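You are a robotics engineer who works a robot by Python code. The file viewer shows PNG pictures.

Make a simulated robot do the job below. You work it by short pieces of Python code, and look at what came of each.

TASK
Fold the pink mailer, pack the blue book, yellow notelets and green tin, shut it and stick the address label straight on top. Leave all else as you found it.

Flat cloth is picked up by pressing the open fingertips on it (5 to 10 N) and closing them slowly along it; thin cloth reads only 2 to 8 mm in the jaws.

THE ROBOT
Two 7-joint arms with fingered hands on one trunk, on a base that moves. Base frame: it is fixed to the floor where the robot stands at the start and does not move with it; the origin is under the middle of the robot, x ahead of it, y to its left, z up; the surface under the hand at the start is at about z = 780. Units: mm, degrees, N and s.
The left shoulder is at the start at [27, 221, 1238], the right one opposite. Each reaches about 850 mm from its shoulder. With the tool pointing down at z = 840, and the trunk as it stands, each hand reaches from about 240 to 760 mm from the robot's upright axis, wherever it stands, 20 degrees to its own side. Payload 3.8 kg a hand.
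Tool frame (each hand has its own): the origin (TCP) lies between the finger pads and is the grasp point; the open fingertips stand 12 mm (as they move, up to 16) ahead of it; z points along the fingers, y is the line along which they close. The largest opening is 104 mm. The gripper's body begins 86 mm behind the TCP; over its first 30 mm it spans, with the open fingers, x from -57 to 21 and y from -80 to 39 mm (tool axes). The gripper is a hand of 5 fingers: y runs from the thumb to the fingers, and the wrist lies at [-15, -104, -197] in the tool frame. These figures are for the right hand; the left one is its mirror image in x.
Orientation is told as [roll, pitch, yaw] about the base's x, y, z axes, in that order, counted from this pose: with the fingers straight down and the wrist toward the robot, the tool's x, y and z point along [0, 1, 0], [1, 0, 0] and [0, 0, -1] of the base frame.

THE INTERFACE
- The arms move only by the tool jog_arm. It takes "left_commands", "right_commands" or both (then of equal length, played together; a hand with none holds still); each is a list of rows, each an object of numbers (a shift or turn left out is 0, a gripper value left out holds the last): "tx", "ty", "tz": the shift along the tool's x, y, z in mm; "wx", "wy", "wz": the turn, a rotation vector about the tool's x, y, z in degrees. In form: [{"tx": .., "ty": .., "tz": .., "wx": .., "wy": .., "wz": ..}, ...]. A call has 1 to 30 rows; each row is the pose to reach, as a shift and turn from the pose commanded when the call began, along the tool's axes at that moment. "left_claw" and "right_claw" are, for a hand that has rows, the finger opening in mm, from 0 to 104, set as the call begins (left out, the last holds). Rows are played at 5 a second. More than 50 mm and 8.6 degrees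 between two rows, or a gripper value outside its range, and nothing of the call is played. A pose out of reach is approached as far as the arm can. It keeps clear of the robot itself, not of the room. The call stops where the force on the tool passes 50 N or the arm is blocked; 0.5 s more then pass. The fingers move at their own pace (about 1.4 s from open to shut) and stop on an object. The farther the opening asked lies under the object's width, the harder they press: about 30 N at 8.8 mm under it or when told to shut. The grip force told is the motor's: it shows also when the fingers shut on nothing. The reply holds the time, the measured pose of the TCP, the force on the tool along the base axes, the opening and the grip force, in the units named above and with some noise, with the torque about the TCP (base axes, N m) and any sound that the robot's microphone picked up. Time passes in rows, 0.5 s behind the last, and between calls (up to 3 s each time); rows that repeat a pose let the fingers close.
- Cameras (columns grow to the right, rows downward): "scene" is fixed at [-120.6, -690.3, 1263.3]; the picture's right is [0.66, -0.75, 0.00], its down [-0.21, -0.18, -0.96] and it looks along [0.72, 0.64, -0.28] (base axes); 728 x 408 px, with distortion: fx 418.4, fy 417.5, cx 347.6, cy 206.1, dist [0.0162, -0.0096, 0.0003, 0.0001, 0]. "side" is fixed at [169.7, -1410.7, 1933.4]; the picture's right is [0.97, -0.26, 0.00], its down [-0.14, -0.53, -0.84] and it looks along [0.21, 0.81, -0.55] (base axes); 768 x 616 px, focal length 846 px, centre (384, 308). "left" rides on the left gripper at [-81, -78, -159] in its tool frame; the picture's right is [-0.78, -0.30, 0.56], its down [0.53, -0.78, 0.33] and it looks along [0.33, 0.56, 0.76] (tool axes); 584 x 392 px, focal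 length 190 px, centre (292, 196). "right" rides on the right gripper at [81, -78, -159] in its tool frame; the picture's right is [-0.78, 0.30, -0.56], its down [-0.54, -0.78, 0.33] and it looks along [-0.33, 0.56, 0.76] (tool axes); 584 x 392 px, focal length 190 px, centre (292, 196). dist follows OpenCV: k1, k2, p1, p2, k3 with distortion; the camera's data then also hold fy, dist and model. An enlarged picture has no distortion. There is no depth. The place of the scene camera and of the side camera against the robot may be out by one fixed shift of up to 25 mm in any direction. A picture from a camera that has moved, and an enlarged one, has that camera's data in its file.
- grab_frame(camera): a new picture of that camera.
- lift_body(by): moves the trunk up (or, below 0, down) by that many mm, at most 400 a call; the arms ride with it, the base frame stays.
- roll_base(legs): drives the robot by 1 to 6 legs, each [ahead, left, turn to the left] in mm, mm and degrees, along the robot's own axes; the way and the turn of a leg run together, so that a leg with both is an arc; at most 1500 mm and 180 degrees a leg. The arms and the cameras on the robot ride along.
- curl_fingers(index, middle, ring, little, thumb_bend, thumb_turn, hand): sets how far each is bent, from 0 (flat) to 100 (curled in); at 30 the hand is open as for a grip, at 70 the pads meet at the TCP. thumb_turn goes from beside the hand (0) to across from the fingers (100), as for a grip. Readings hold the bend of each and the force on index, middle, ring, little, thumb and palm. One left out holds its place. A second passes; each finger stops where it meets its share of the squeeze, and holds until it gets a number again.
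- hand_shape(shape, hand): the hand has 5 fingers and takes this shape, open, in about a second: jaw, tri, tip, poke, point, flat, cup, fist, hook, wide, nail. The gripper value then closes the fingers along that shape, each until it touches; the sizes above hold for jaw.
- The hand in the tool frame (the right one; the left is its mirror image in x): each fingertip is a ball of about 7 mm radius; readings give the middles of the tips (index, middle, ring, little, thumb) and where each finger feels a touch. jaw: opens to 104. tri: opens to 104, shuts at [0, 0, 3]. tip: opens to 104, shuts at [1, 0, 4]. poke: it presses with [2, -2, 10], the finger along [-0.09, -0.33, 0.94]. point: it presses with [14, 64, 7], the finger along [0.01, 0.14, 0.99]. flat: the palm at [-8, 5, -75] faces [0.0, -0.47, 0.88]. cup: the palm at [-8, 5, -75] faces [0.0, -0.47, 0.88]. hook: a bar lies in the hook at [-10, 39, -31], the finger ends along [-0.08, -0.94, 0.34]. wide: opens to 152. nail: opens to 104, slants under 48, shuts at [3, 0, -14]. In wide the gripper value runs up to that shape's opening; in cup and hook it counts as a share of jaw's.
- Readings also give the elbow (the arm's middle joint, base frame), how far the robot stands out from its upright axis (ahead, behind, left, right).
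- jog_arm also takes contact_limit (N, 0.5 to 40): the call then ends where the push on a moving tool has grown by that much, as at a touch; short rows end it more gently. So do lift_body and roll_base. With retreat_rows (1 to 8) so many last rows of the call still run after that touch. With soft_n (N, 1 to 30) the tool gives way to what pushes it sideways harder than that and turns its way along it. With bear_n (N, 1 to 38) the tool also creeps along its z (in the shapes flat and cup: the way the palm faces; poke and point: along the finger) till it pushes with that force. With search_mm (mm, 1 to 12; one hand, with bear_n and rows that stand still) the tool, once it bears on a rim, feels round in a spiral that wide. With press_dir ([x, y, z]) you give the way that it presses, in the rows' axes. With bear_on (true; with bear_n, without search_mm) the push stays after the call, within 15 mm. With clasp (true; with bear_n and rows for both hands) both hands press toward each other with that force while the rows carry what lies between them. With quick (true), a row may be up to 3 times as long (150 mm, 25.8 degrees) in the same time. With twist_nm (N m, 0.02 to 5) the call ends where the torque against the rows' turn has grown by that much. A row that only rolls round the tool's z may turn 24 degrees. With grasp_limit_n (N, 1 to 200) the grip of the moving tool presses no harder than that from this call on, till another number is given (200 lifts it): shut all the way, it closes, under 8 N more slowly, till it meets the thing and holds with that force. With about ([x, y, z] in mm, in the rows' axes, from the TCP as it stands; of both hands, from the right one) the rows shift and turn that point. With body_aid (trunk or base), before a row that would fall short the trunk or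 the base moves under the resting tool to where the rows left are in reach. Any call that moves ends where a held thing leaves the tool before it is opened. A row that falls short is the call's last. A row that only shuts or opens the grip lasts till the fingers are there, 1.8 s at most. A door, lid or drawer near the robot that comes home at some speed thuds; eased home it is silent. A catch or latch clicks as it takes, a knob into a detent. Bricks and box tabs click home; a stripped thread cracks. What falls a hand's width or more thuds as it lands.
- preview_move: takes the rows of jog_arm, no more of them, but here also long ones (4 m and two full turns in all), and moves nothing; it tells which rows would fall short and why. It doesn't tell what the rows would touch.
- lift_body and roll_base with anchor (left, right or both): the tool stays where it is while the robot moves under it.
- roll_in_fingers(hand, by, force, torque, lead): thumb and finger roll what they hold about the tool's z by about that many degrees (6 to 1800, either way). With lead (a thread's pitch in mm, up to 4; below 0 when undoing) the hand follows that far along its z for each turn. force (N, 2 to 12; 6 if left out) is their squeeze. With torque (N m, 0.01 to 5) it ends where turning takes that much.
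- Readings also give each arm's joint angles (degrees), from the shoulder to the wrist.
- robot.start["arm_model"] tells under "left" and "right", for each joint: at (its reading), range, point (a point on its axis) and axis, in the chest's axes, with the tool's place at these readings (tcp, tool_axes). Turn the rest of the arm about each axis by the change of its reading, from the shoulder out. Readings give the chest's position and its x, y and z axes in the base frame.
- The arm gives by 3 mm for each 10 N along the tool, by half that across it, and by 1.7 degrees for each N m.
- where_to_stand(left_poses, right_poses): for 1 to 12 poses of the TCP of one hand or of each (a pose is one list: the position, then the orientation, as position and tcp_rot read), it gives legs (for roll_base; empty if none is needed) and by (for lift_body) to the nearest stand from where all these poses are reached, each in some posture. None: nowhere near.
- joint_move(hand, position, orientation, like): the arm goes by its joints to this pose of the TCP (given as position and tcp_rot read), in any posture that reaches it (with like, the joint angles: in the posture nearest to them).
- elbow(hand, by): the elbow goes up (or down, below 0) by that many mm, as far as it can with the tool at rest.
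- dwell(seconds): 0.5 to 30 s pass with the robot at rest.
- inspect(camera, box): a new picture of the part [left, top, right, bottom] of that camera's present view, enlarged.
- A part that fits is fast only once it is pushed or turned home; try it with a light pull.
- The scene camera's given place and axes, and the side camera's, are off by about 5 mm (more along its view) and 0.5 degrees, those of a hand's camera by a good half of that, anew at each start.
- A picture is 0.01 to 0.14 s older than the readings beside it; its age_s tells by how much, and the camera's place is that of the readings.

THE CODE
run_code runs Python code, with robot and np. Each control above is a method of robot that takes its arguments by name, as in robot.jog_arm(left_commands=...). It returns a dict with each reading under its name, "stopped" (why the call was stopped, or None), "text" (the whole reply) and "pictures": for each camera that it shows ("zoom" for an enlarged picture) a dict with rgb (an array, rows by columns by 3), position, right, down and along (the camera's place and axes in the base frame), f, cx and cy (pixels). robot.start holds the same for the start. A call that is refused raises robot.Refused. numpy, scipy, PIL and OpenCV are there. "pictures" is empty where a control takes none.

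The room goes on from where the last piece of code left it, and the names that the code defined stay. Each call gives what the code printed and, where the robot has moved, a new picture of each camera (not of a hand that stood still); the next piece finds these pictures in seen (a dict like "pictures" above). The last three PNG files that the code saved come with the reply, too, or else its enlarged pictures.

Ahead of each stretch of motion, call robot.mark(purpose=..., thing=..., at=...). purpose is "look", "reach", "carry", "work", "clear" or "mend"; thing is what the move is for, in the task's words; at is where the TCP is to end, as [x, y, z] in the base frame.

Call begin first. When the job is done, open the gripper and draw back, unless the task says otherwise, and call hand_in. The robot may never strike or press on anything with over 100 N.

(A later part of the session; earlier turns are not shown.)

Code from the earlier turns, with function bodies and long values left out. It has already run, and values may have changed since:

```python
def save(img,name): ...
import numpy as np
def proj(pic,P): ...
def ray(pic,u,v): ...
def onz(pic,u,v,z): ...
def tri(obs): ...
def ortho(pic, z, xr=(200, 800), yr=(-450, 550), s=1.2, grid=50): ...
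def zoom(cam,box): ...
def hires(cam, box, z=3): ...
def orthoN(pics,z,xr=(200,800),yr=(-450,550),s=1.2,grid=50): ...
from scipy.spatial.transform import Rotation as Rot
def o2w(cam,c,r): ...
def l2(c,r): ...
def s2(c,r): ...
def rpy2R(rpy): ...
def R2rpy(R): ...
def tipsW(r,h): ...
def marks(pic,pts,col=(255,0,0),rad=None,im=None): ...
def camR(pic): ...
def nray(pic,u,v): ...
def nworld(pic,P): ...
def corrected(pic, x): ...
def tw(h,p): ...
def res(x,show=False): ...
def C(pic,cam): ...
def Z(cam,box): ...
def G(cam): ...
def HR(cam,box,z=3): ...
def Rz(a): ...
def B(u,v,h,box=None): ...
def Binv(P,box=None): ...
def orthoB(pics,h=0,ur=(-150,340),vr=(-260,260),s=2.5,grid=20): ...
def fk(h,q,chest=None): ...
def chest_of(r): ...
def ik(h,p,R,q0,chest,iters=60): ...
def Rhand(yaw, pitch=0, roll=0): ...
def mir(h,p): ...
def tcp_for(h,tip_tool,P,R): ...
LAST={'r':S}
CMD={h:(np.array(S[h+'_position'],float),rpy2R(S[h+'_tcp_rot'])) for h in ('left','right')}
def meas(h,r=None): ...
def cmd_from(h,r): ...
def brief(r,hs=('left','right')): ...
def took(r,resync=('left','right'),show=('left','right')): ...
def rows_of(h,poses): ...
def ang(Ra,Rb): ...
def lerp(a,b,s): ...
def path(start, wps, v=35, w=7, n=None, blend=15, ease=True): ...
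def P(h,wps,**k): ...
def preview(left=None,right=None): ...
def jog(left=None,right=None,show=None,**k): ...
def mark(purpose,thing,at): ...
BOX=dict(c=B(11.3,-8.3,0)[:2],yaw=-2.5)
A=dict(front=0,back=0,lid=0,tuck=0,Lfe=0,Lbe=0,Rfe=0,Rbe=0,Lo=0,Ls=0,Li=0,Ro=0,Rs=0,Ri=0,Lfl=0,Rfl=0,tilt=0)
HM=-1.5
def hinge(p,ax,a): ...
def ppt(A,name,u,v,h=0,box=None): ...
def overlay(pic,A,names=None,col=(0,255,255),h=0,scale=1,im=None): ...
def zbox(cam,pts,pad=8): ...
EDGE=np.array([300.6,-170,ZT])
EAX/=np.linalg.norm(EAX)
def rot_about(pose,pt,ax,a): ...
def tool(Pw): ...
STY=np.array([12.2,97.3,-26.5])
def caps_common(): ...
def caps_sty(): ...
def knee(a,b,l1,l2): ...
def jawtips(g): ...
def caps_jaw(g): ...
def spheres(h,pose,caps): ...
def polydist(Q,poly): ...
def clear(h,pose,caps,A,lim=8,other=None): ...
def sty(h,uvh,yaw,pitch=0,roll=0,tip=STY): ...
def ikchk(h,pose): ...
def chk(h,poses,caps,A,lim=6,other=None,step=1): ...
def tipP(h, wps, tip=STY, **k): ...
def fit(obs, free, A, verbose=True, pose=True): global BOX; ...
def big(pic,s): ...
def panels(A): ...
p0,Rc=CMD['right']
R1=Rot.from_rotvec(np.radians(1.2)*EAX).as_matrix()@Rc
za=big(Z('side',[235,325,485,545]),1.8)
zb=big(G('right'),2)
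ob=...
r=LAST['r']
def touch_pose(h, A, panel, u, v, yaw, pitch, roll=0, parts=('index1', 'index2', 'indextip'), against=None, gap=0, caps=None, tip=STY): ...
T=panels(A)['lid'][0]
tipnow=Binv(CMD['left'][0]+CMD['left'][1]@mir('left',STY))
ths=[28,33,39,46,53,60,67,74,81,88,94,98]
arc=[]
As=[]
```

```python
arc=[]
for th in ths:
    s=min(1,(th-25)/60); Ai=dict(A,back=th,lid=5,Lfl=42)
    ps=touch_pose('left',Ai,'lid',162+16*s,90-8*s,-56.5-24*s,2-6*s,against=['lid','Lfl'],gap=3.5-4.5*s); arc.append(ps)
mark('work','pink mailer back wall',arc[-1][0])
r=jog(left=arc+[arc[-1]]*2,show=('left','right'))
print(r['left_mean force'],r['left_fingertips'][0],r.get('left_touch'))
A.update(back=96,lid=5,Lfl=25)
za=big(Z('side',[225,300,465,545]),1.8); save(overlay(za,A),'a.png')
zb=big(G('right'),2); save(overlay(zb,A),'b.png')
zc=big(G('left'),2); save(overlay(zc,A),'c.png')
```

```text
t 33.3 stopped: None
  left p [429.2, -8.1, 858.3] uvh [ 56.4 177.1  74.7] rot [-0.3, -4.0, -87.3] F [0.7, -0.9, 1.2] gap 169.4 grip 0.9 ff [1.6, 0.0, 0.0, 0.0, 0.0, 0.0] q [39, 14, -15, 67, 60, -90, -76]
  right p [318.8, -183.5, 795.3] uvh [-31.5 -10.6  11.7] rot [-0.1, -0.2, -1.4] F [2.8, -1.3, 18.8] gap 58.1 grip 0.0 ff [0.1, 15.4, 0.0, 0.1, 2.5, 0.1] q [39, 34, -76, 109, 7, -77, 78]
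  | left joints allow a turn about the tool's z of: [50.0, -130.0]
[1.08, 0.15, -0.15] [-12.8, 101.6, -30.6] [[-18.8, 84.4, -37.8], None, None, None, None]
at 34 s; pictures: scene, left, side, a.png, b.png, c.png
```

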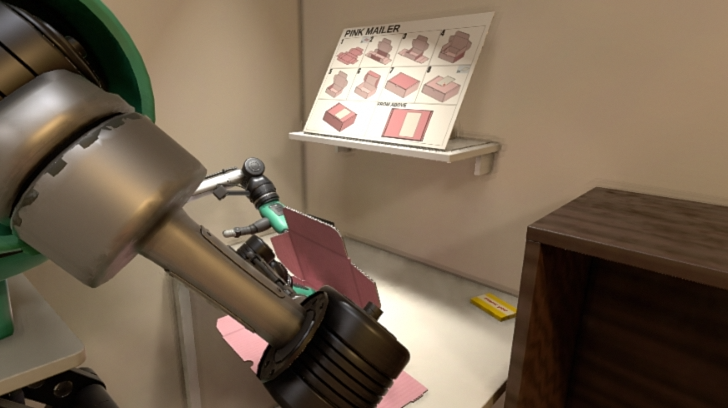

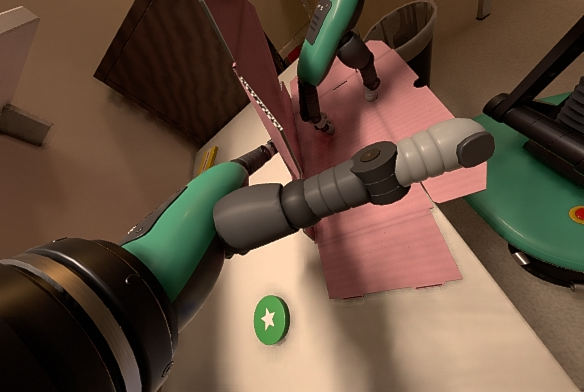

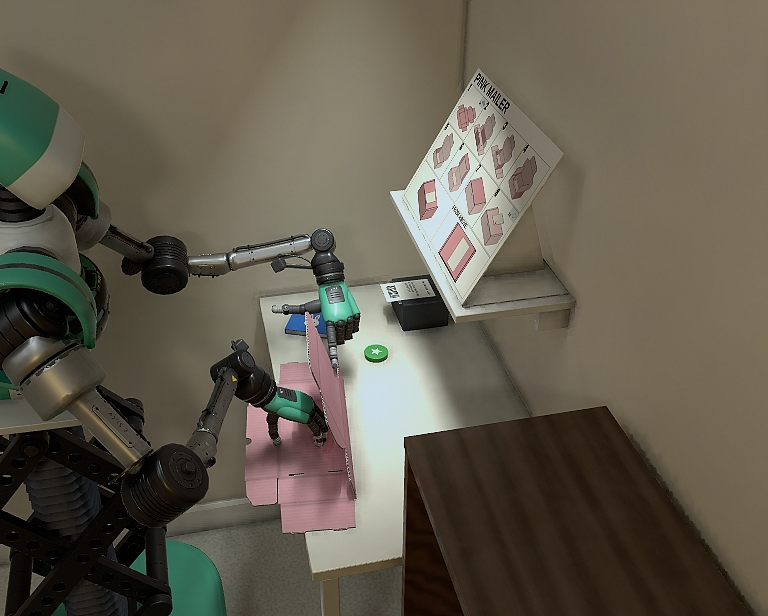

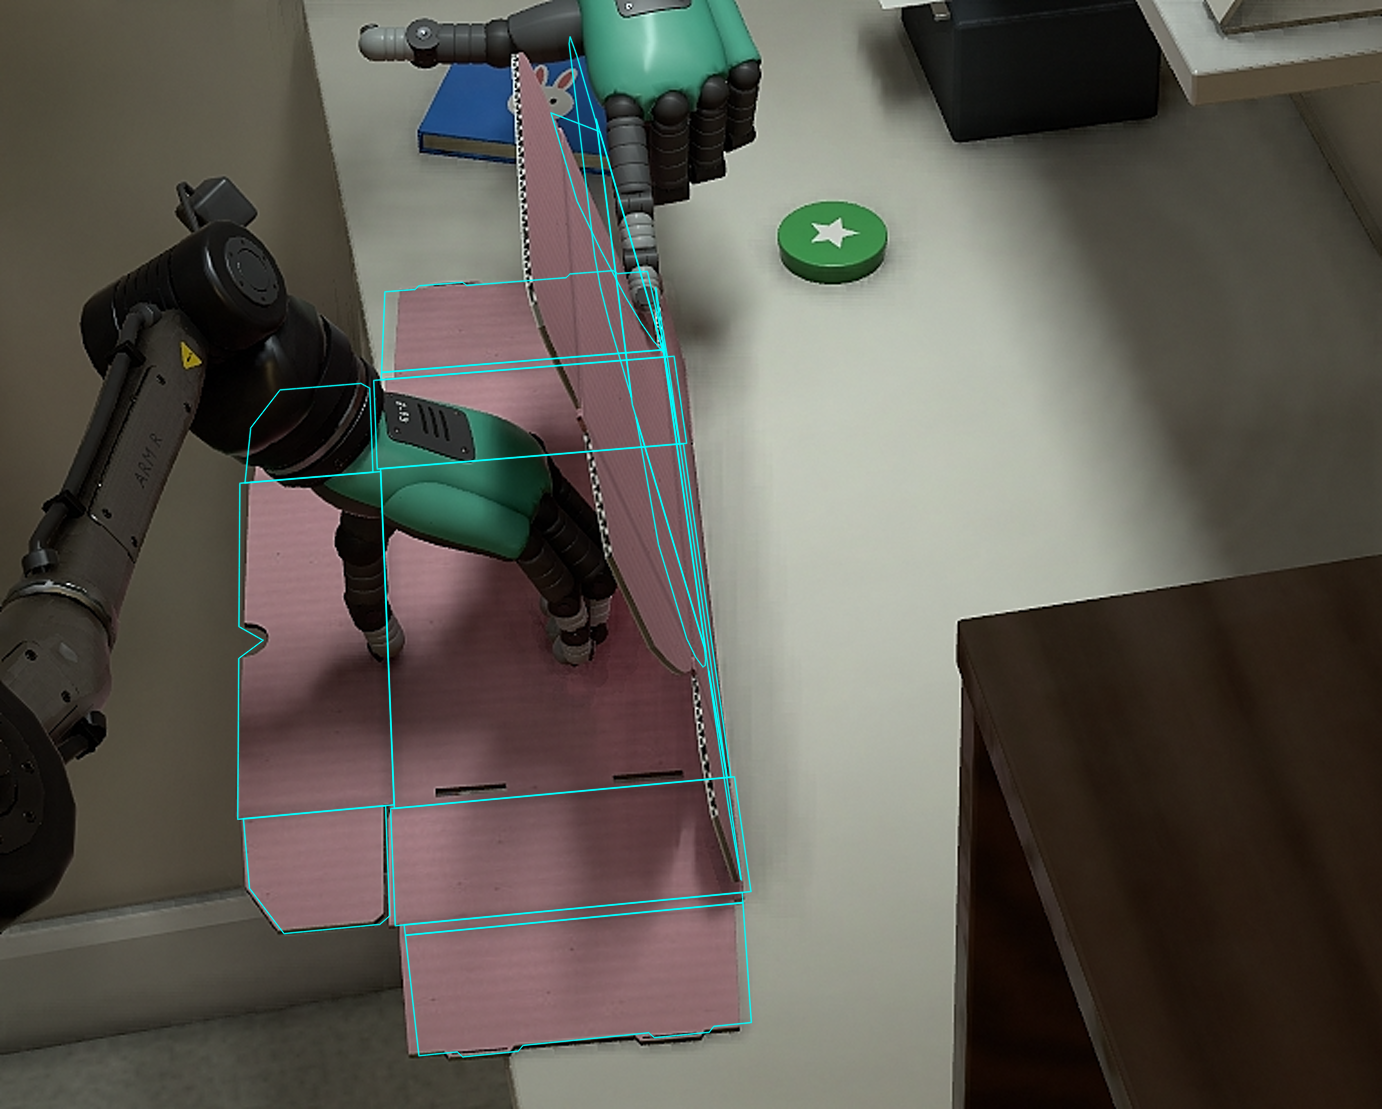

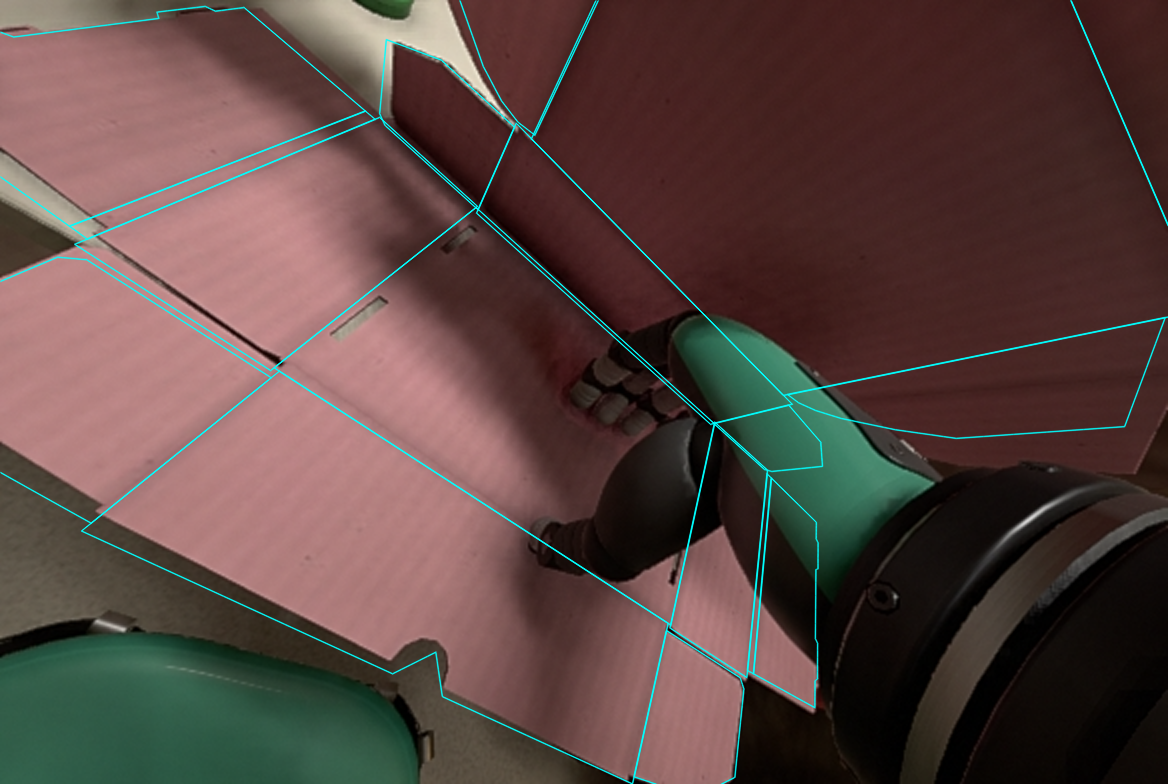

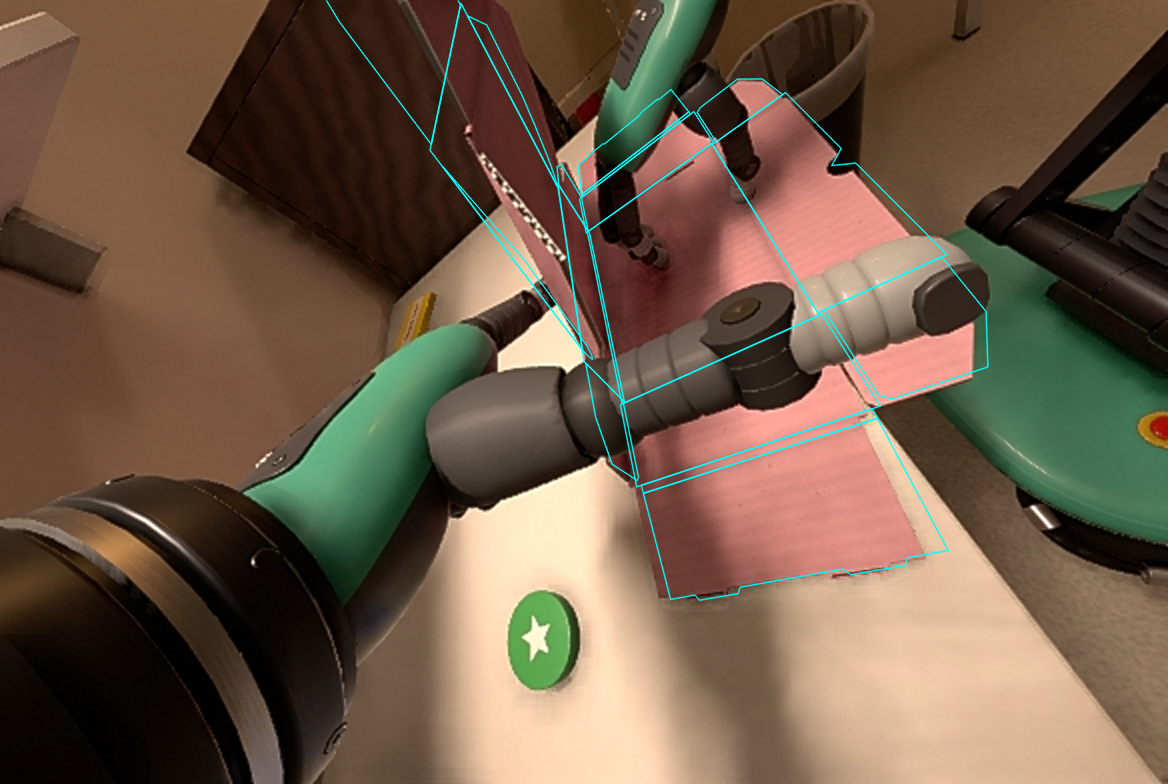

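```python
A.update(lid=12)
ob=[(za,399,292,'Li',-63.5,238.8,0),(za,409,1053,'Ri',-63.5,-238.8,0),(za,739,1028,'Ri',63.5,-238.8,0),(za,238,817,'front',-132.3,-105.3,0),(za,246,483,'front',-132.3,105.3,0),
(za,580,410,'lid',266,-96.5,-1.5),(za,608,556,'Rfl',241,-150.5,-1.5),(za,655,646,'Rfl',191,-150.5,-1.5),(za,714,817,'Rbe',114,-169.5,-1.5),(za,694,671,'back',131.7,-105.3,-1.5),
(zb,395,46,'Lbe',114,169.5,0),(zb,261,9,'Li',63.5,238.8,0),(zb,1136,473,'Rfl',241,-150.5,0),(zb,96,511,'front',-132.3,105.3,0),
(zc,468,128,'lid',266,96.5,-1.5),(zc,562,260,'Lfl',241,150.5,-1.5),(zc,920,556,'Li',-63.5,238.8,0),(zc,659,597,'Li',63.5,238.8,0)]
fit(ob,['back','lid','Lfl','Rfl'],A)
r=LAST['r']; print(Binv(tipsW(r,'right')).round(1),Binv(tipsW(r,'left'))[0].round(1))
print('edge u',[Binv(EDGE+EAX*s)[:2].round(1) for s in (-220,0,220)])
for th in (105,110,115,120): print(th,{k:v for k,v in clear('right',meas('right'),caps_jaw(58),dict(A,back=th),lim=15).items() if k[1] in('lid','back','tuck','Lfl','Rfl')})
```

```text
c [ 352.8 -177.8] yaw -8.43 {'back': np.float64(101.6), 'lid': np.float64(6.0), 'Lfl': np.float64(23.5), 'Rfl': np.float64(-0.4)} err [1.3 0.7 0.9 1.3 2.2 3.6 1.1 1.  0.9 0.6 1.4 0.2 0.8 1.2 0.4 1.8 2.7 0.7]
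[[  1.9   0.8   8.5]
 [  5.8 -16.8   7.6]
 [  7.5 -32.2  11.3]
 [ 10.4 -47.7  23.3]
 [-70.2 -16.3   8.5]] [ 57.4  79.2 112.4]
edge u [array([ -26.9, -218.4]), array([-52.8,   0. ]), array([-78.7, 218.5])]
105 {}
110 {}
115 {('palm', 'lid'): 6.1, ('little1', 'lid'): 8.4, ('little2', 'lid'): 9.4, ('ring1', 'lid'): 9.9, ('middle1', 'lid'): 10.2, ('ring2', 'lid'): 10.9, ('middle1', 'back'): 11.3, ('middle2', 'lid'): 11.8, ('ring1', 'back'): 11.9, ('middle2', 'back'): 12.3, ('index1', 'lid'): 12.8, ('ring2', 'back'): 12.9}
120 {('palm', 'lid'): -4.7, ('middle1', 'lid'): -0.0, ('little1', 'lid'): 1.2, ('ring1', 'lid'): 1.4, ('little2', 'lid'): 2.2, ('index1', 'lid'): 2.5, ('wrist', 'tuck'): 4.6, ('ring2', 'lid'): 4.7, ('middle2', 'lid'): 5.9, ('middle1', 'back'): 6.0, ('middle2', 'back'): 7.0, ('ring1', 'back'): 7.0, ('ring2', 'back'): 8.0, ('wrist', 'lid'): 11.0, ('index2', 'lid'): 13.3, ('little1', 'back'): 14.4, ('little2', 'back'): 14.5}
at 34 s; pictures: none, as the robot has not moved
```

```python
def about_crease(pose,u,v,ax,a,h=HM):
    return rot_about(pose,B(u,v,h),Rz(BOX['yaw'])@np.array(ax,float),a)
def swing_tip(h,pose,u,v,ax,a,tip=STY,dv=0):
    t=pose[1]@mir(h,tip); q=about_crease((pose[0]+t,pose[1]),u,v,ax,a)[0]+Rz(BOX['yaw'])@np.array([0,dv,0.]); return (q-t,pose[1])
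L0=CMD['left']
seq=[swing_tip('left',L0,69,0,(0,-1,0),a) for a in (4,8,11,12,12,12)]
mark('work','pink mailer back wall',seq[-1][0])
r=jog(left=seq)
zs1=big(Z('side',[225,300,465,545]),1.8); zl1=big(G('left'),2); print(r['left_mean force'])
seq=[swing_tip('left',L0,69,0,(0,-1,0),a,dv=dv) for a,dv in ((9,0),(2,0),(-6,0),(-14,0),(-21,2),(-27,12),(-31,35),(-32,62),(-31,82),(-30,90))]
chk('left',seq[5:],caps_sty(),dict(A,back=80,lid=0),lim=5)
mark('clear','pink mailer back wall',seq[-1][0])
r=jog(left=seq,show=('left','right'))
A1=dict(A,back=113); A.update(back=84,lid=0)
save(overlay(zs1,A1),'a.png')
za=big(Z('side',[225,300,465,545]),1.8); save(overlay(za,A),'b.png')
zc=big(G('left'),2); save(overlay(zc,A),'c.png')
```

```text
t 35.4 stopped: None
  left p [405.0, -2.3, 852.1] uvh [ 25.9 181.2  68.5] rot [-0.2, -4.1, -87.3] F [1.0, 1.9, 0.1] gap 174.9 grip 1.2 ff [1.7, 0.0, 0.1, 0.0, 0.0, 0.1] q [33, 16, -14, 74, 61, -91, -74]
  | left joints allow a turn about the tool's z of: [100.0, -130.0]
[1.36, -0.37, 0.82]
t 38.4 stopped: None
  left p [496.8, 55.8, 846.9] uvh [108.2 252.1  63.3] rot [0.0, -3.9, -87.7] F [-0.3, 0.4, 1.4] gap 168.5 grip 0.1 ff [0.0, 0.0, 0.0, 0.0, 0.1, 0.0] q [71, 9, -17, 7, 61, -82, -104]
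  right p [318.9, -184.3, 794.0] uvh [-32.6 -11.4  10.4] rot [0.1, -0.3, -1.4] F [5.1, -2.0, 19.4] gap 54.9 grip 0.0 ff [7.1, 7.0, 0.0, 0.0, 5.8, 0.0] q [39, 34, -76, 108, 7, -76, 78]
  | left hand out of reach, approached as far as the arm can: row 9 (row 9: the arm is stretched; short by 10.0 mm and 0.0 degrees)
  | left joints allow a turn about the tool's z of: [0.0, 0.0]
at 38 s; pictures: scene, right, left, side, a.png, b.png, c.png
```

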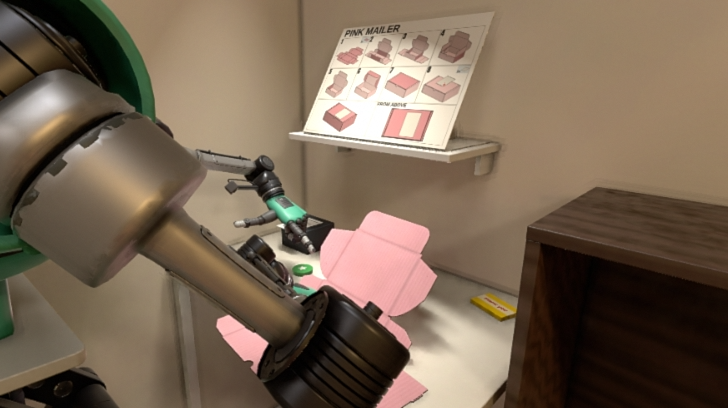

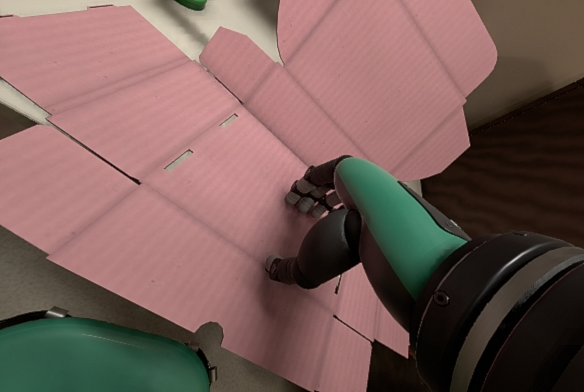

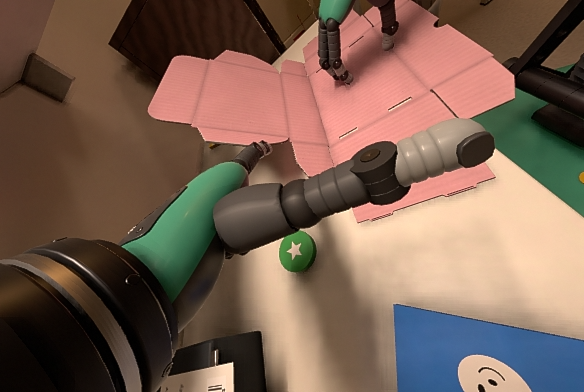

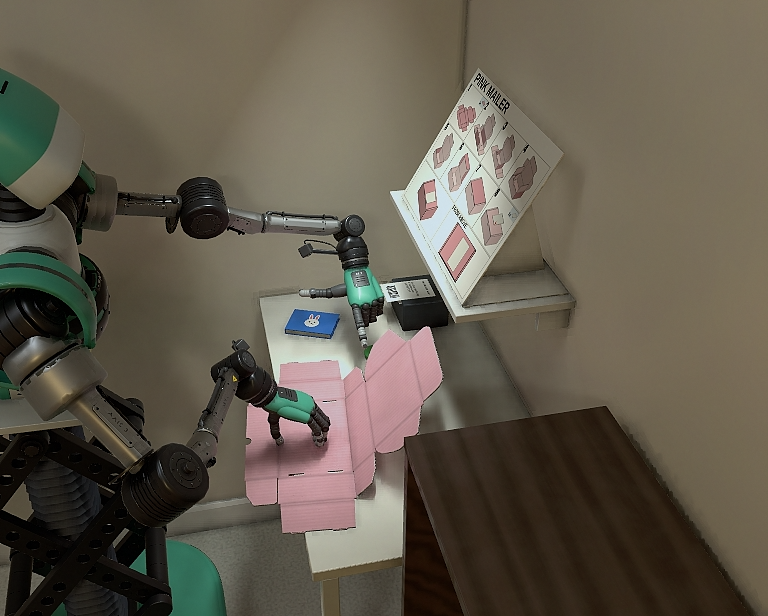

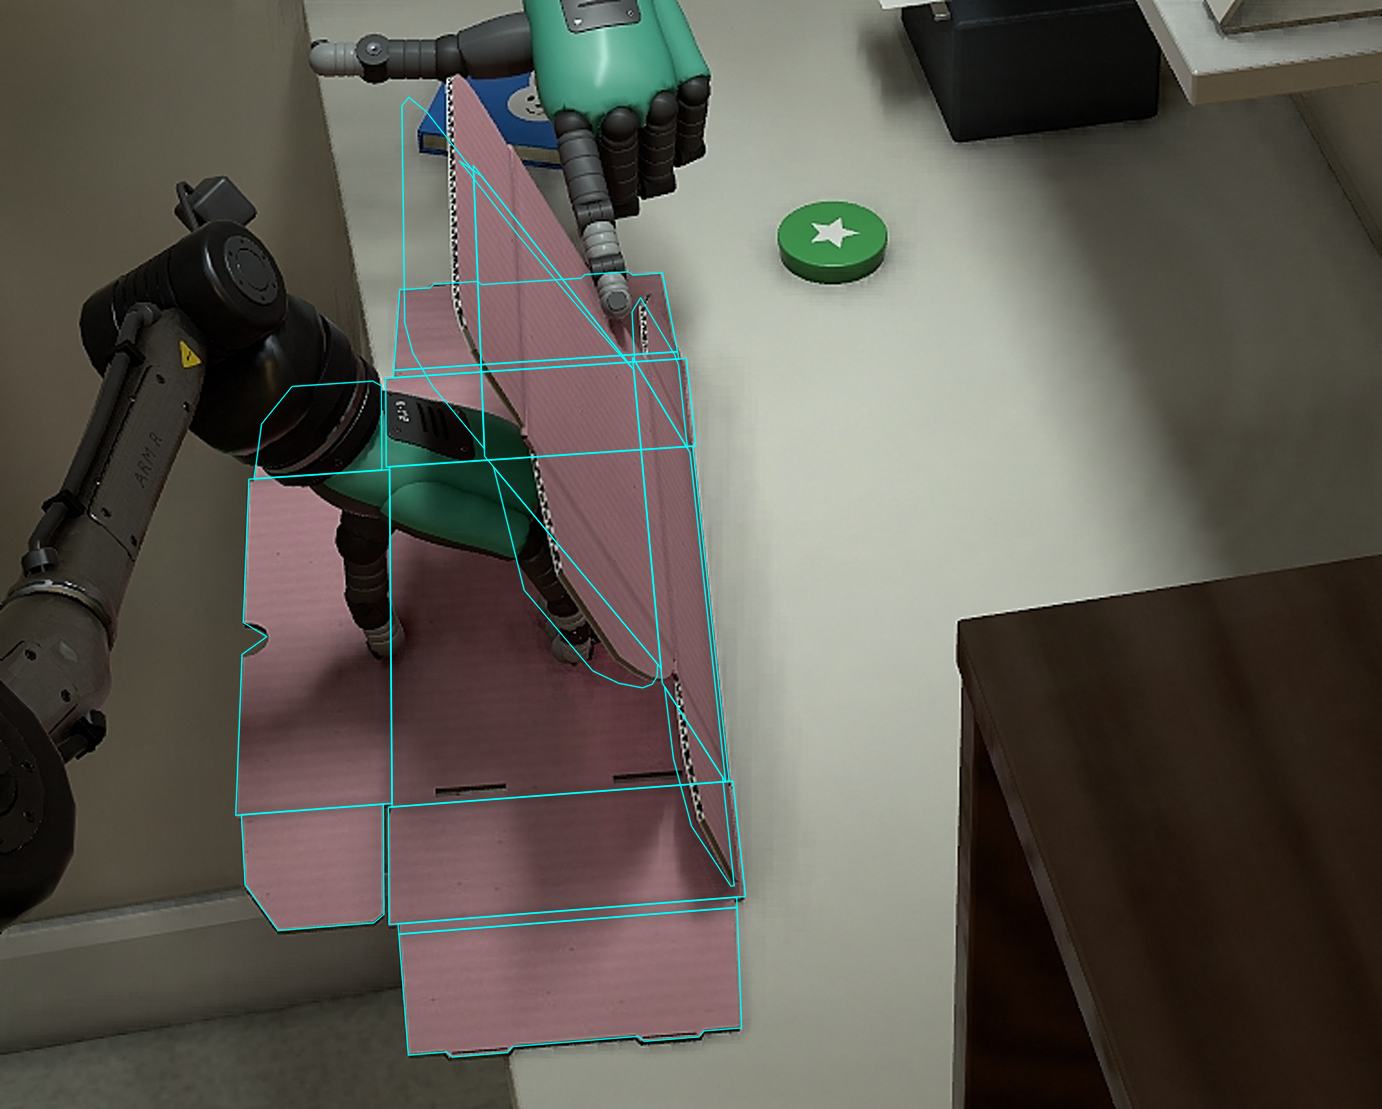

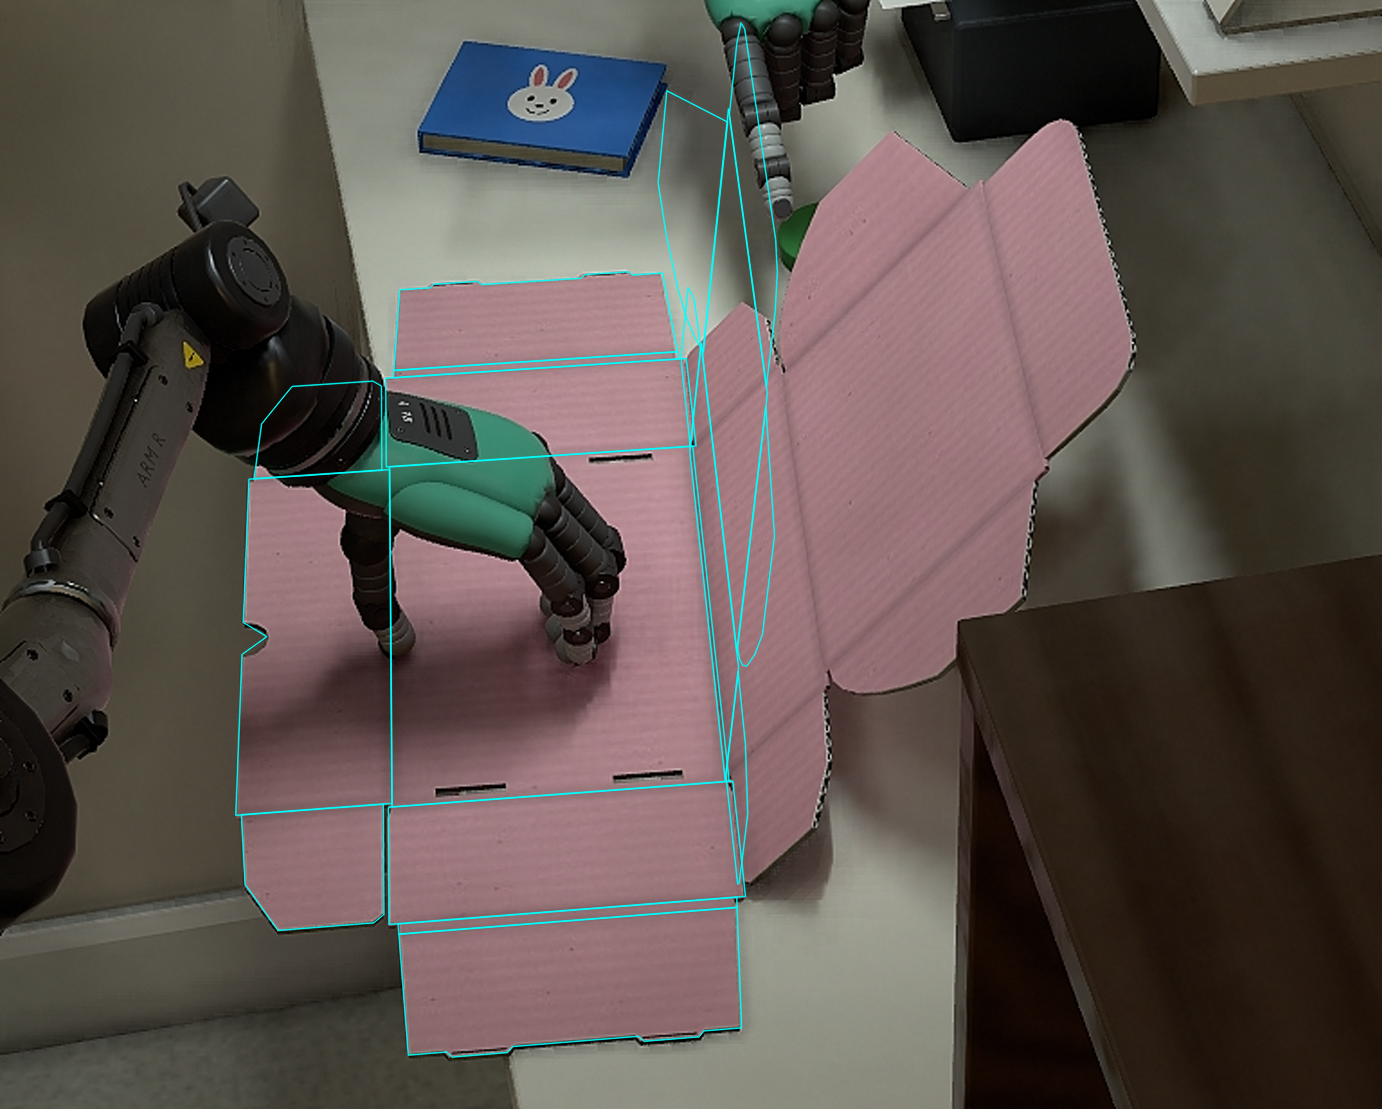

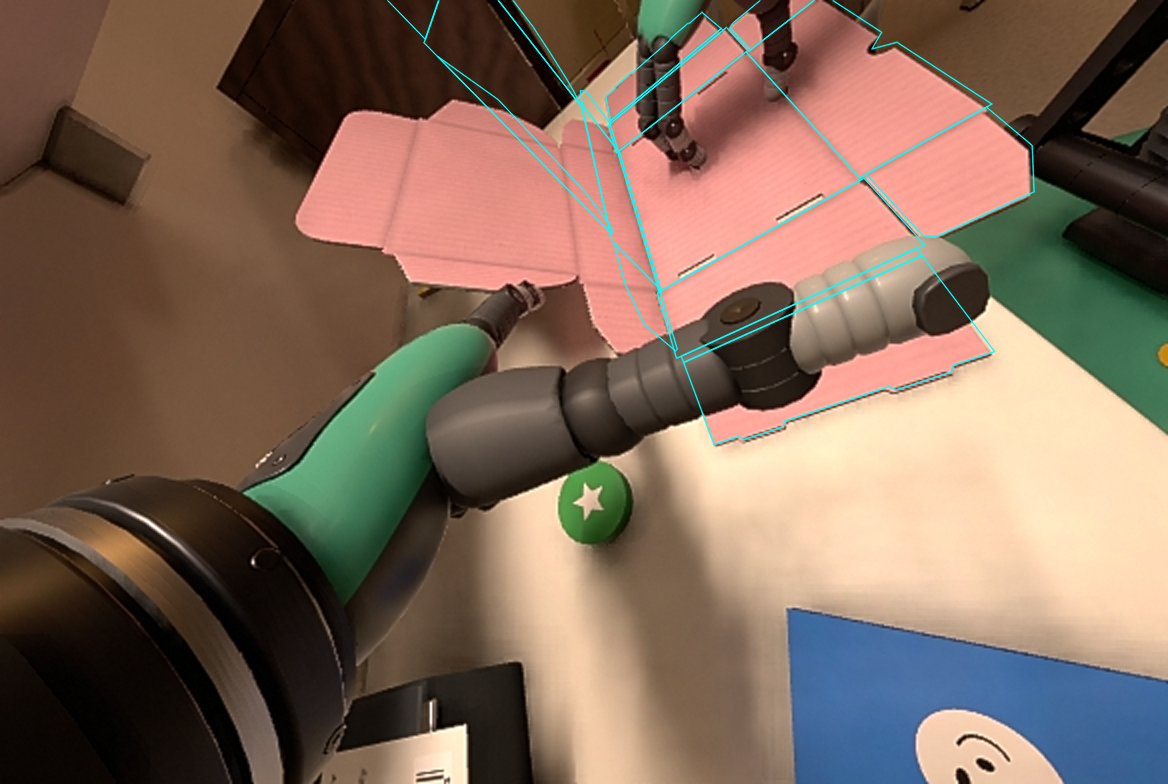

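```python
A1=dict(A,back=107,lid=6)
ob=[(zs1,525,432,'lid',266,-96.5,-1.5),(zs1,558,574,'Rfl',241,-150.5,-1.5),(zs1,619,657,'Rfl',191,-150.5,-1.5),(zs1,700,819,'Rbe',114,-169.5,-1.5),(zs1,676,675,'back',131.7,-105.3,-1.5),(zs1,511,146,'lid',266,96.5,-3)]
fit(ob,['back','lid'],A1,pose=False)
zb=big(G('right'),2)
A.update(back=52,lid=0)
ob=[(za,983,182,'lid',266,96.5,0),(za,1047,466,'lid',266,-96.5,0),(za,895,132,'Lfl',241,150.5,0),(za,819,204,'Lfl',191,150.5,0),(za,1024,598,'Rfl',241,-150.5,0),(za,815,826,'Rbe',114,-169.5,0),(za,744,302,'Lbe',114,169.5,0),
(zc,387,250,'lid',266,96.5,0),(zc,455,100,'Rfl',241,-150.5,0),(zb,441,53,'Lbe',114,169.5,0),(zb,940,292,'Rfl',241,-150.5,0)]
fit(ob,['back','lid','Lfl'],A,pose=False)
save(overlay(za,A),'a.png');save(overlay(zb,A),'b.png')
```

```text
c [ 352.8 -177.8] yaw -8.43 {'back': np.float64(108.9), 'lid': np.float64(5.1)} err [2.3 0.9 1.  1.4 1.  0.8]
c [ 352.8 -177.8] yaw -8.43 {'back': np.float64(47.9), 'lid': np.float64(1.0), 'Lfl': np.float64(24.3)} err [0.6 0.9 0.7 1.  0.6 1.  0.2 2.2 2.3 1.2 2. ]
at 38 s; pictures: a.png, b.png
```

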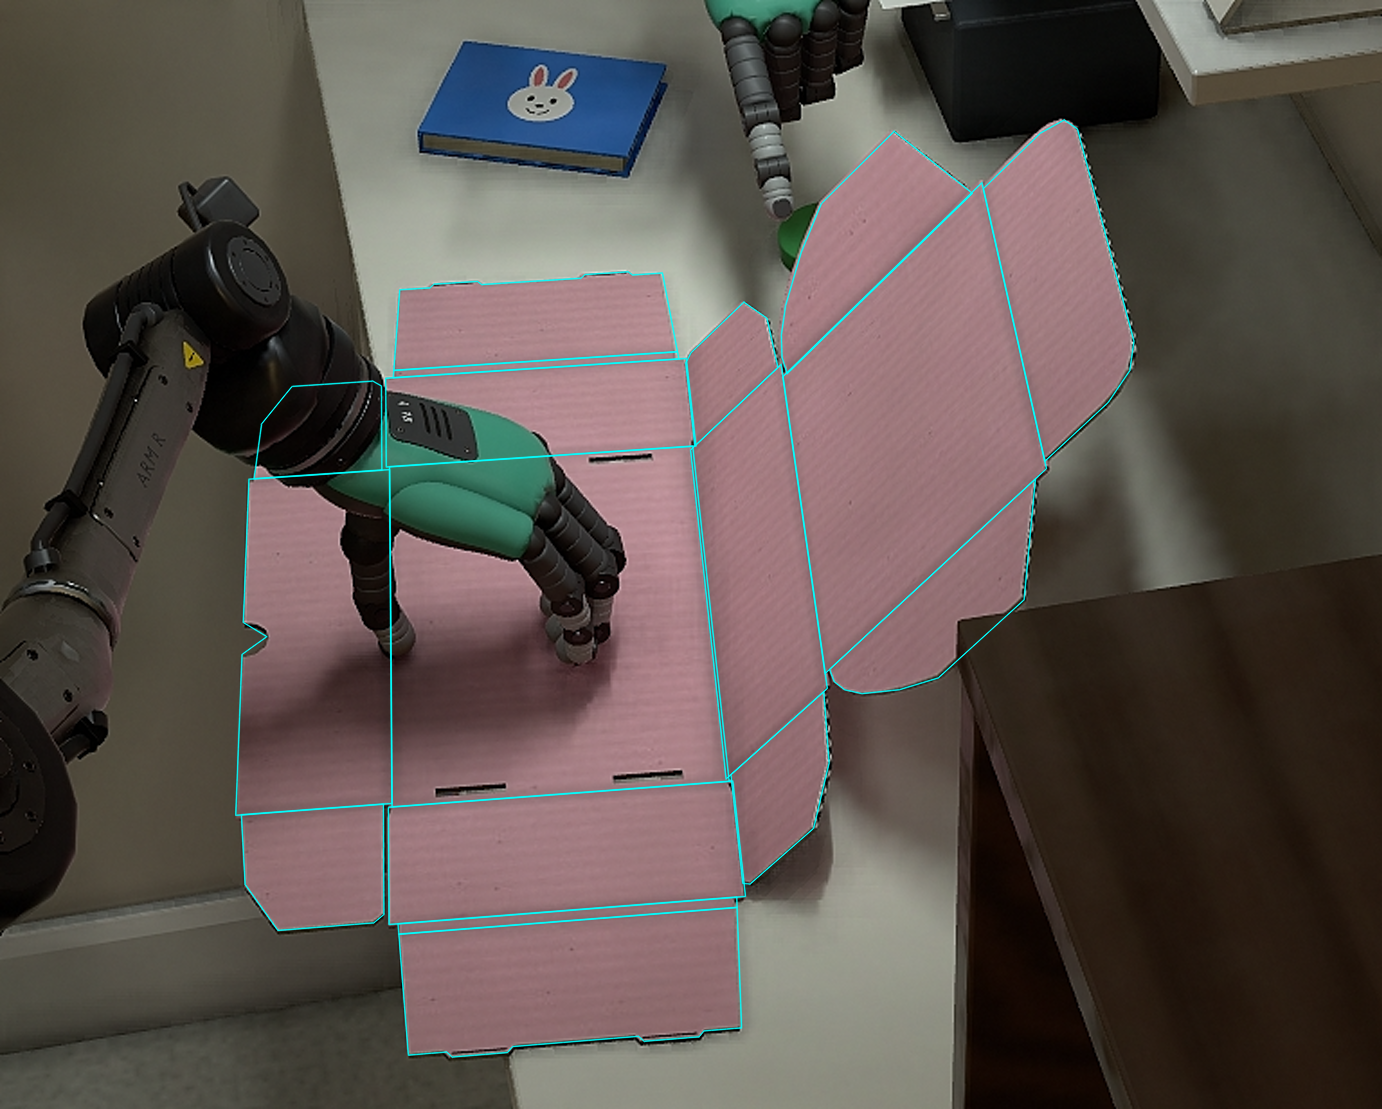

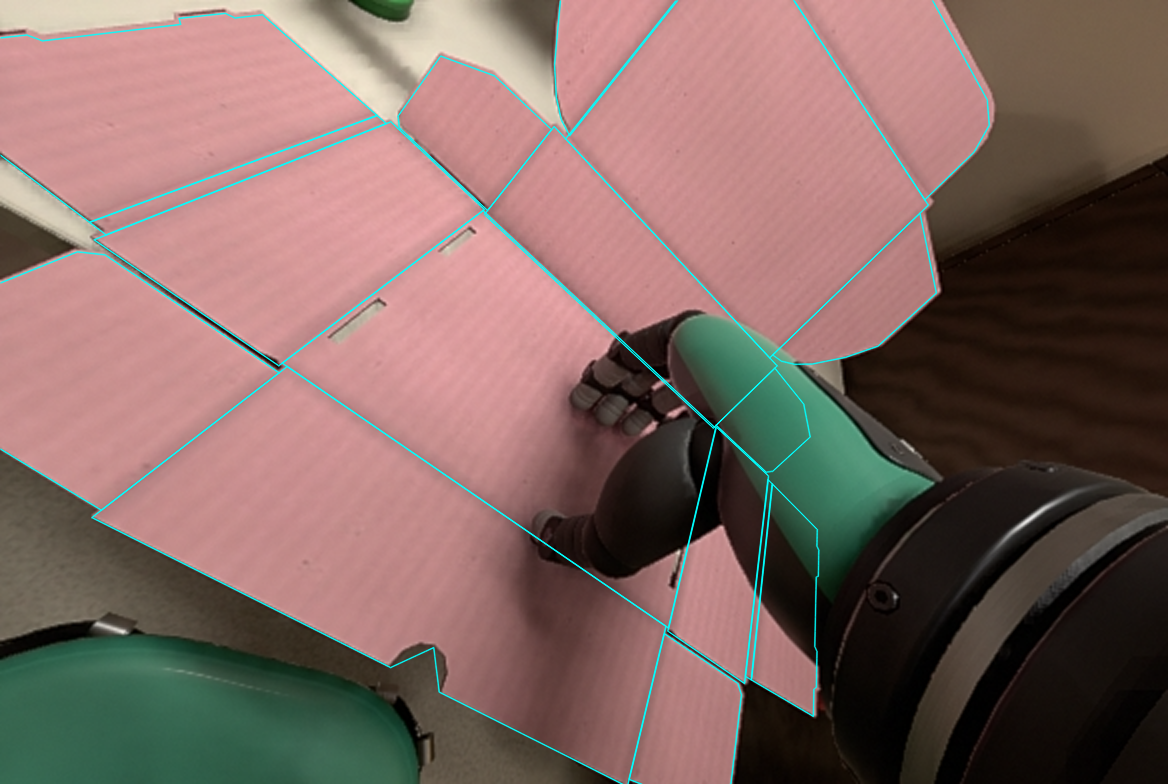

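```python
def tcp(uvh,yaw,pitch=0,roll=0): return (B(*uvh),Rhand(yaw+BOX['yaw'],pitch,roll))
HS=tcp((14,-211,11.5),20,0)
print(Binv(HS[0]+np.array(jawtips(58))@HS[1].T).round(0))
for th in (48,70,90,110,130,150,165):
    print(th,{k:v for k,v in clear('right',HS,caps_jaw(58),dict(A,back=th,lid=5),lim=20).items() if k[1] not in('Ri','Rs','Ro','table')})
print(ikchk('right',HS))
ths=[50,57,66,76,87,98,109,120,130,139,146,150]
arc=[]
for th in ths:
    s=min(1,(th-48)/45); s2=max(0,(th-105)/45); Ai=dict(A,back=th,lid=5*s,Lfl=40-15*s)
    ps=touch_pose('left',Ai,'lid',170+5*s,84-6*s2,-60-17*s+10*s2,0-3*s+9*s2,against=['lid','Lfl'],gap=1.5-1.5*s); arc.append(ps)
    print(th,Binv(ps[0]+ps[1]@mir('left',STY)).round(0),ikchk('left',ps),clear('left',ps,caps_sty(),Ai,lim=8,other=('right',HS,caps_jaw(58))))
print(Binv(CMD['left'][0]+CMD['left'][1]@mir('left',STY)))
```

```text
[[  46. -193.    8.]
 [  52. -209.    7.]
 [  58. -224.   12.]
 [  62. -238.   26.]
 [ -21. -224.    8.]]
48 {}
70 {}
90 {('index1', 'Rbe'): 14.7, ('index2', 'Rbe'): 15.7}
110 {('index1', 'Rbe'): 12.0, ('index2', 'Rbe'): 12.3}
130 {('index2', 'Rbe'): 14.1, ('indextip', 'Rbe'): 18.8, ('index1', 'Rbe'): 19.7}
150 {('index2', 'Rbe'): 15.4, ('indextip', 'Rbe'): 16.7}
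165 {('indextip', 'Rbe'): 16.6, ('index2', 'Rbe'): 17.9}
([36.0, 68.0, -68.0, 111.0, 27.0, -41.0, 54.0], np.float64(0.0), np.float64(0.0))
50 [157.  84.  57.] ([166.0, -23.0, -56.0, 2.0, 51.0, 8.0, -157.0], np.float64(1271.4), np.float64(154.2)) {('palm', 'Lfl'): -1.1, ('index1', 'Lfl'): 1.2, ('index2', 'Lfl'): 4.7, ('index2', 'lid'): 5.7}
57 [146.  84.  71.] ([161.0, -22.0, -42.0, 9.0, 68.0, 7.0, -172.0], np.float64(1239.9), np.float64(163.8)) {('palm', 'Lfl'): -0.6, ('index1', 'Lfl'): 0.9, ('index2', 'Lfl'): 3.0, ('index2', 'lid'): 3.8}
66 [128.  84.  86.] ([170.0, -23.0, -27.0, 2.0, 57.0, -3.0, -172.0], np.float64(1250.0), np.float64(166.9)) {('palm', 'Lfl'): 0.4, ('index1', 'Lfl'): 0.7, ('index2', 'Lfl'): 1.1, ('index2', 'lid'): 1.5}
76 [107.  84.  97.] ([170.0, -23.0, -27.0, 2.0, 55.0, -5.0, -172.0], np.float64(1232.6), np.float64(166.3)) {('index2', 'Lfl'): 0.1, ('index2', 'lid'): 0.2, ('index1', 'Lfl'): 1.5, ('palm', 'Lfl'): 3.9, ('indextip', 'lid'): 6.5}
87 [ 83.  84. 104.] ([170.0, -23.0, -24.0, 2.0, 57.0, -7.0, -172.0], np.float64(1219.7), np.float64(168.8)) {('index2', 'lid'): 0.1, ('index2', 'Lfl'): 0.3, ('indextip', 'lid'): 3.0, ('index1', 'Lfl'): 4.2}
98 [ 59.  84. 105.] ([170.0, -23.0, -23.0, 2.0, 58.0, -8.0, -172.0], np.float64(1212.9), np.float64(169.9)) {('index2', 'lid'): -0.5, ('index2', 'Lfl'): -0.4, ('indextip', 'lid'): -0.0, ('index1', 'Lfl'): 6.7, ('indextip', 'Lfl'): 7.9}
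109 [ 39.  83. 101.] ([170.0, -23.0, -24.0, 2.0, 57.0, -7.0, -172.0], np.float64(1211.2), np.float64(169.5)) {('indextip', 'lid'): 0.0, ('index2', 'lid'): 0.8, ('index2', 'Lfl'): 1.4}
120 [20. 82. 93.] ([170.0, -23.0, -26.0, 2.0, 56.0, -6.0, -172.0], np.float64(1211.5), np.float64(168.3)) {('indextip', 'lid'): 0.0, ('index2', 'lid'): 2.0, ('index2', 'Lfl'): 3.3}
130 [ 4. 81. 83.] ([170.0, -23.0, -27.0, 2.0, 54.0, -5.0, -172.0], np.float64(1215.1), np.float64(167.2)) {('indextip', 'lid'): 0.0, ('index2', 'lid'): 3.2, ('index2', 'Lfl'): 5.4}
139 [-8. 79. 72.] ([170.0, -23.0, -31.0, 2.0, 51.0, -5.0, -172.0], np.float64(1220.8), np.float64(164.7)) {('indextip', 'lid'): 0.0, ('index2', 'lid'): 4.3, ('index2', 'Lfl'): 7.5}
146 [-17.  79.  62.] ([170.0, -23.0, -32.0, 2.0, 50.0, -4.0, -172.0], np.float64(1226.8), np.float64(164.1)) {('indextip', 'lid'): 0.0, ('index2', 'lid'): 5.2}
150 [-21.  78.  56.] ([170.0, -23.0, -32.0, 2.0, 50.0, -4.0, -172.0], np.float64(1230.7), np.float64(163.8)) {('indextip', 'lid'): 0.0, ('index2', 'lid'): 5.6}
[113.94238613 156.2575285   96.35652117]
at 38 s; pictures: none, as the robot has not moved
```

```python
def ikchk(h,pose):
    r=LAST['r']; q0=np.array(r[h+'_joint angles'],float); q0[3]=max(q0[3],50)
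    q,e,er,pts=ik(h,pose[0],pose[1],q0,chest_of(r)); return q.round(0).tolist(),round(float(e),1),round(float(er),1)
p0,Rc=CMD['right']
up=(HS[0]+[0,0,9],HS[1])
pr=P('right',[(p0+[0,0,28],Rc),(HS[0]+[0,10,30],HS[1]),up],v=32,blend=20)
pl_=tipP('left',[sty('left',(125,172,88),-66,-2),sty('left',(166,166,58),-58,0),sty('left',(170,128,48),-58,0)],n=len(pr),blend=18)
chk('right',pr,caps_jaw(58),A,lim=5); print('--'); chk('left',pl_,caps_sty(),A,lim=6)
preview(left=pl_,right=pr)
```

```text
--
preview: every row is in reach
left fingertips at the last pose, as now bent (base frame): [[540.0, -75.0, 832.0], [519.0, 29.0, 865.0], [532.0, 37.0, 870.0], [543.0, 42.0, 874.0], [396.0, 18.0, 897.0]]
right fingertips at the last pose, as now bent (base frame): [[367.0, -376.0, 793.0], [370.0, -393.0, 793.0], [375.0, -408.0, 797.0], [381.0, -422.0, 809.0], [300.0, -397.0, 796.0]]
at 38 s; pictures: scene, side
```

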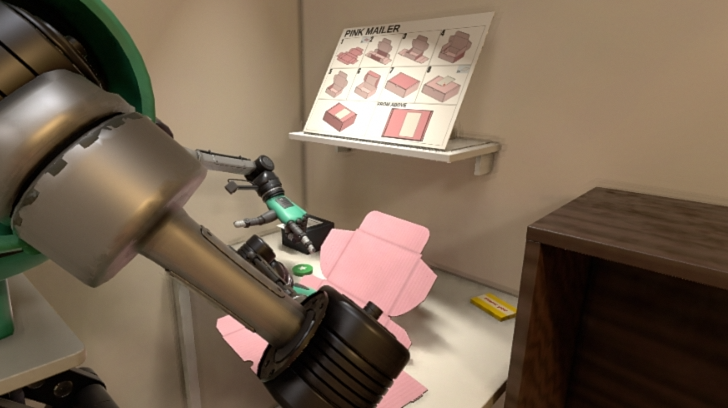

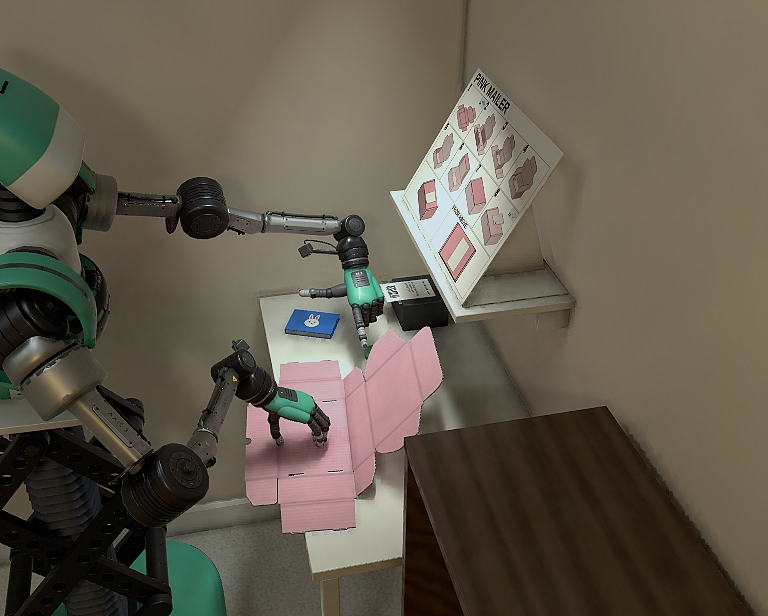

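```python
r=robot.preview_move(right_commands=[dict(tz=0)],left_commands=[dict(tz=0)]); print(r['text']); print(r.keys())
print(tipsW(LAST['r'],'right').round(0), tipsW(LAST['r'],'left').round(0)[0]); print(CMD['right'][0],meas('right')[0],CMD['left'][0],meas('left')[0])
```

```text
every row is in reach
left fingertips at the last pose, as now bent (base frame): [[489.0, -39.0, 880.0], [507.0, 67.0, 906.0], [522.0, 71.0, 910.0], [534.0, 72.0, 914.0], [388.0, 105.0, 935.0]]
right fingertips at the last pose, as now bent (base frame): [[349.0, -179.0, 779.0], [349.0, -196.0, 779.0], [350.0, -212.0, 783.0], [352.0, -227.0, 795.0], [280.0, -185.0, 782.0]]
dict_keys(['stopped', 'text', 'every row is in reach', 'left fingertips at the last pose, as now bent (base frame)', 'right fingertips at the last pose, as now bent (base frame)', 'pictures'])
[[ 353. -180.  790.]
 [ 354. -196.  790.]
 [ 356. -212.  794.]
 [ 356. -227.  806.]
 [ 285. -185.  791.]] [487. -39. 879.]
[ 317.66957708 -183.6150922   788.86163733] [ 318.9 -184.3  794. ] [496.8  55.8 846.9] [496.8  55.8 846.9]
at 38 s; pictures: scene, side
```

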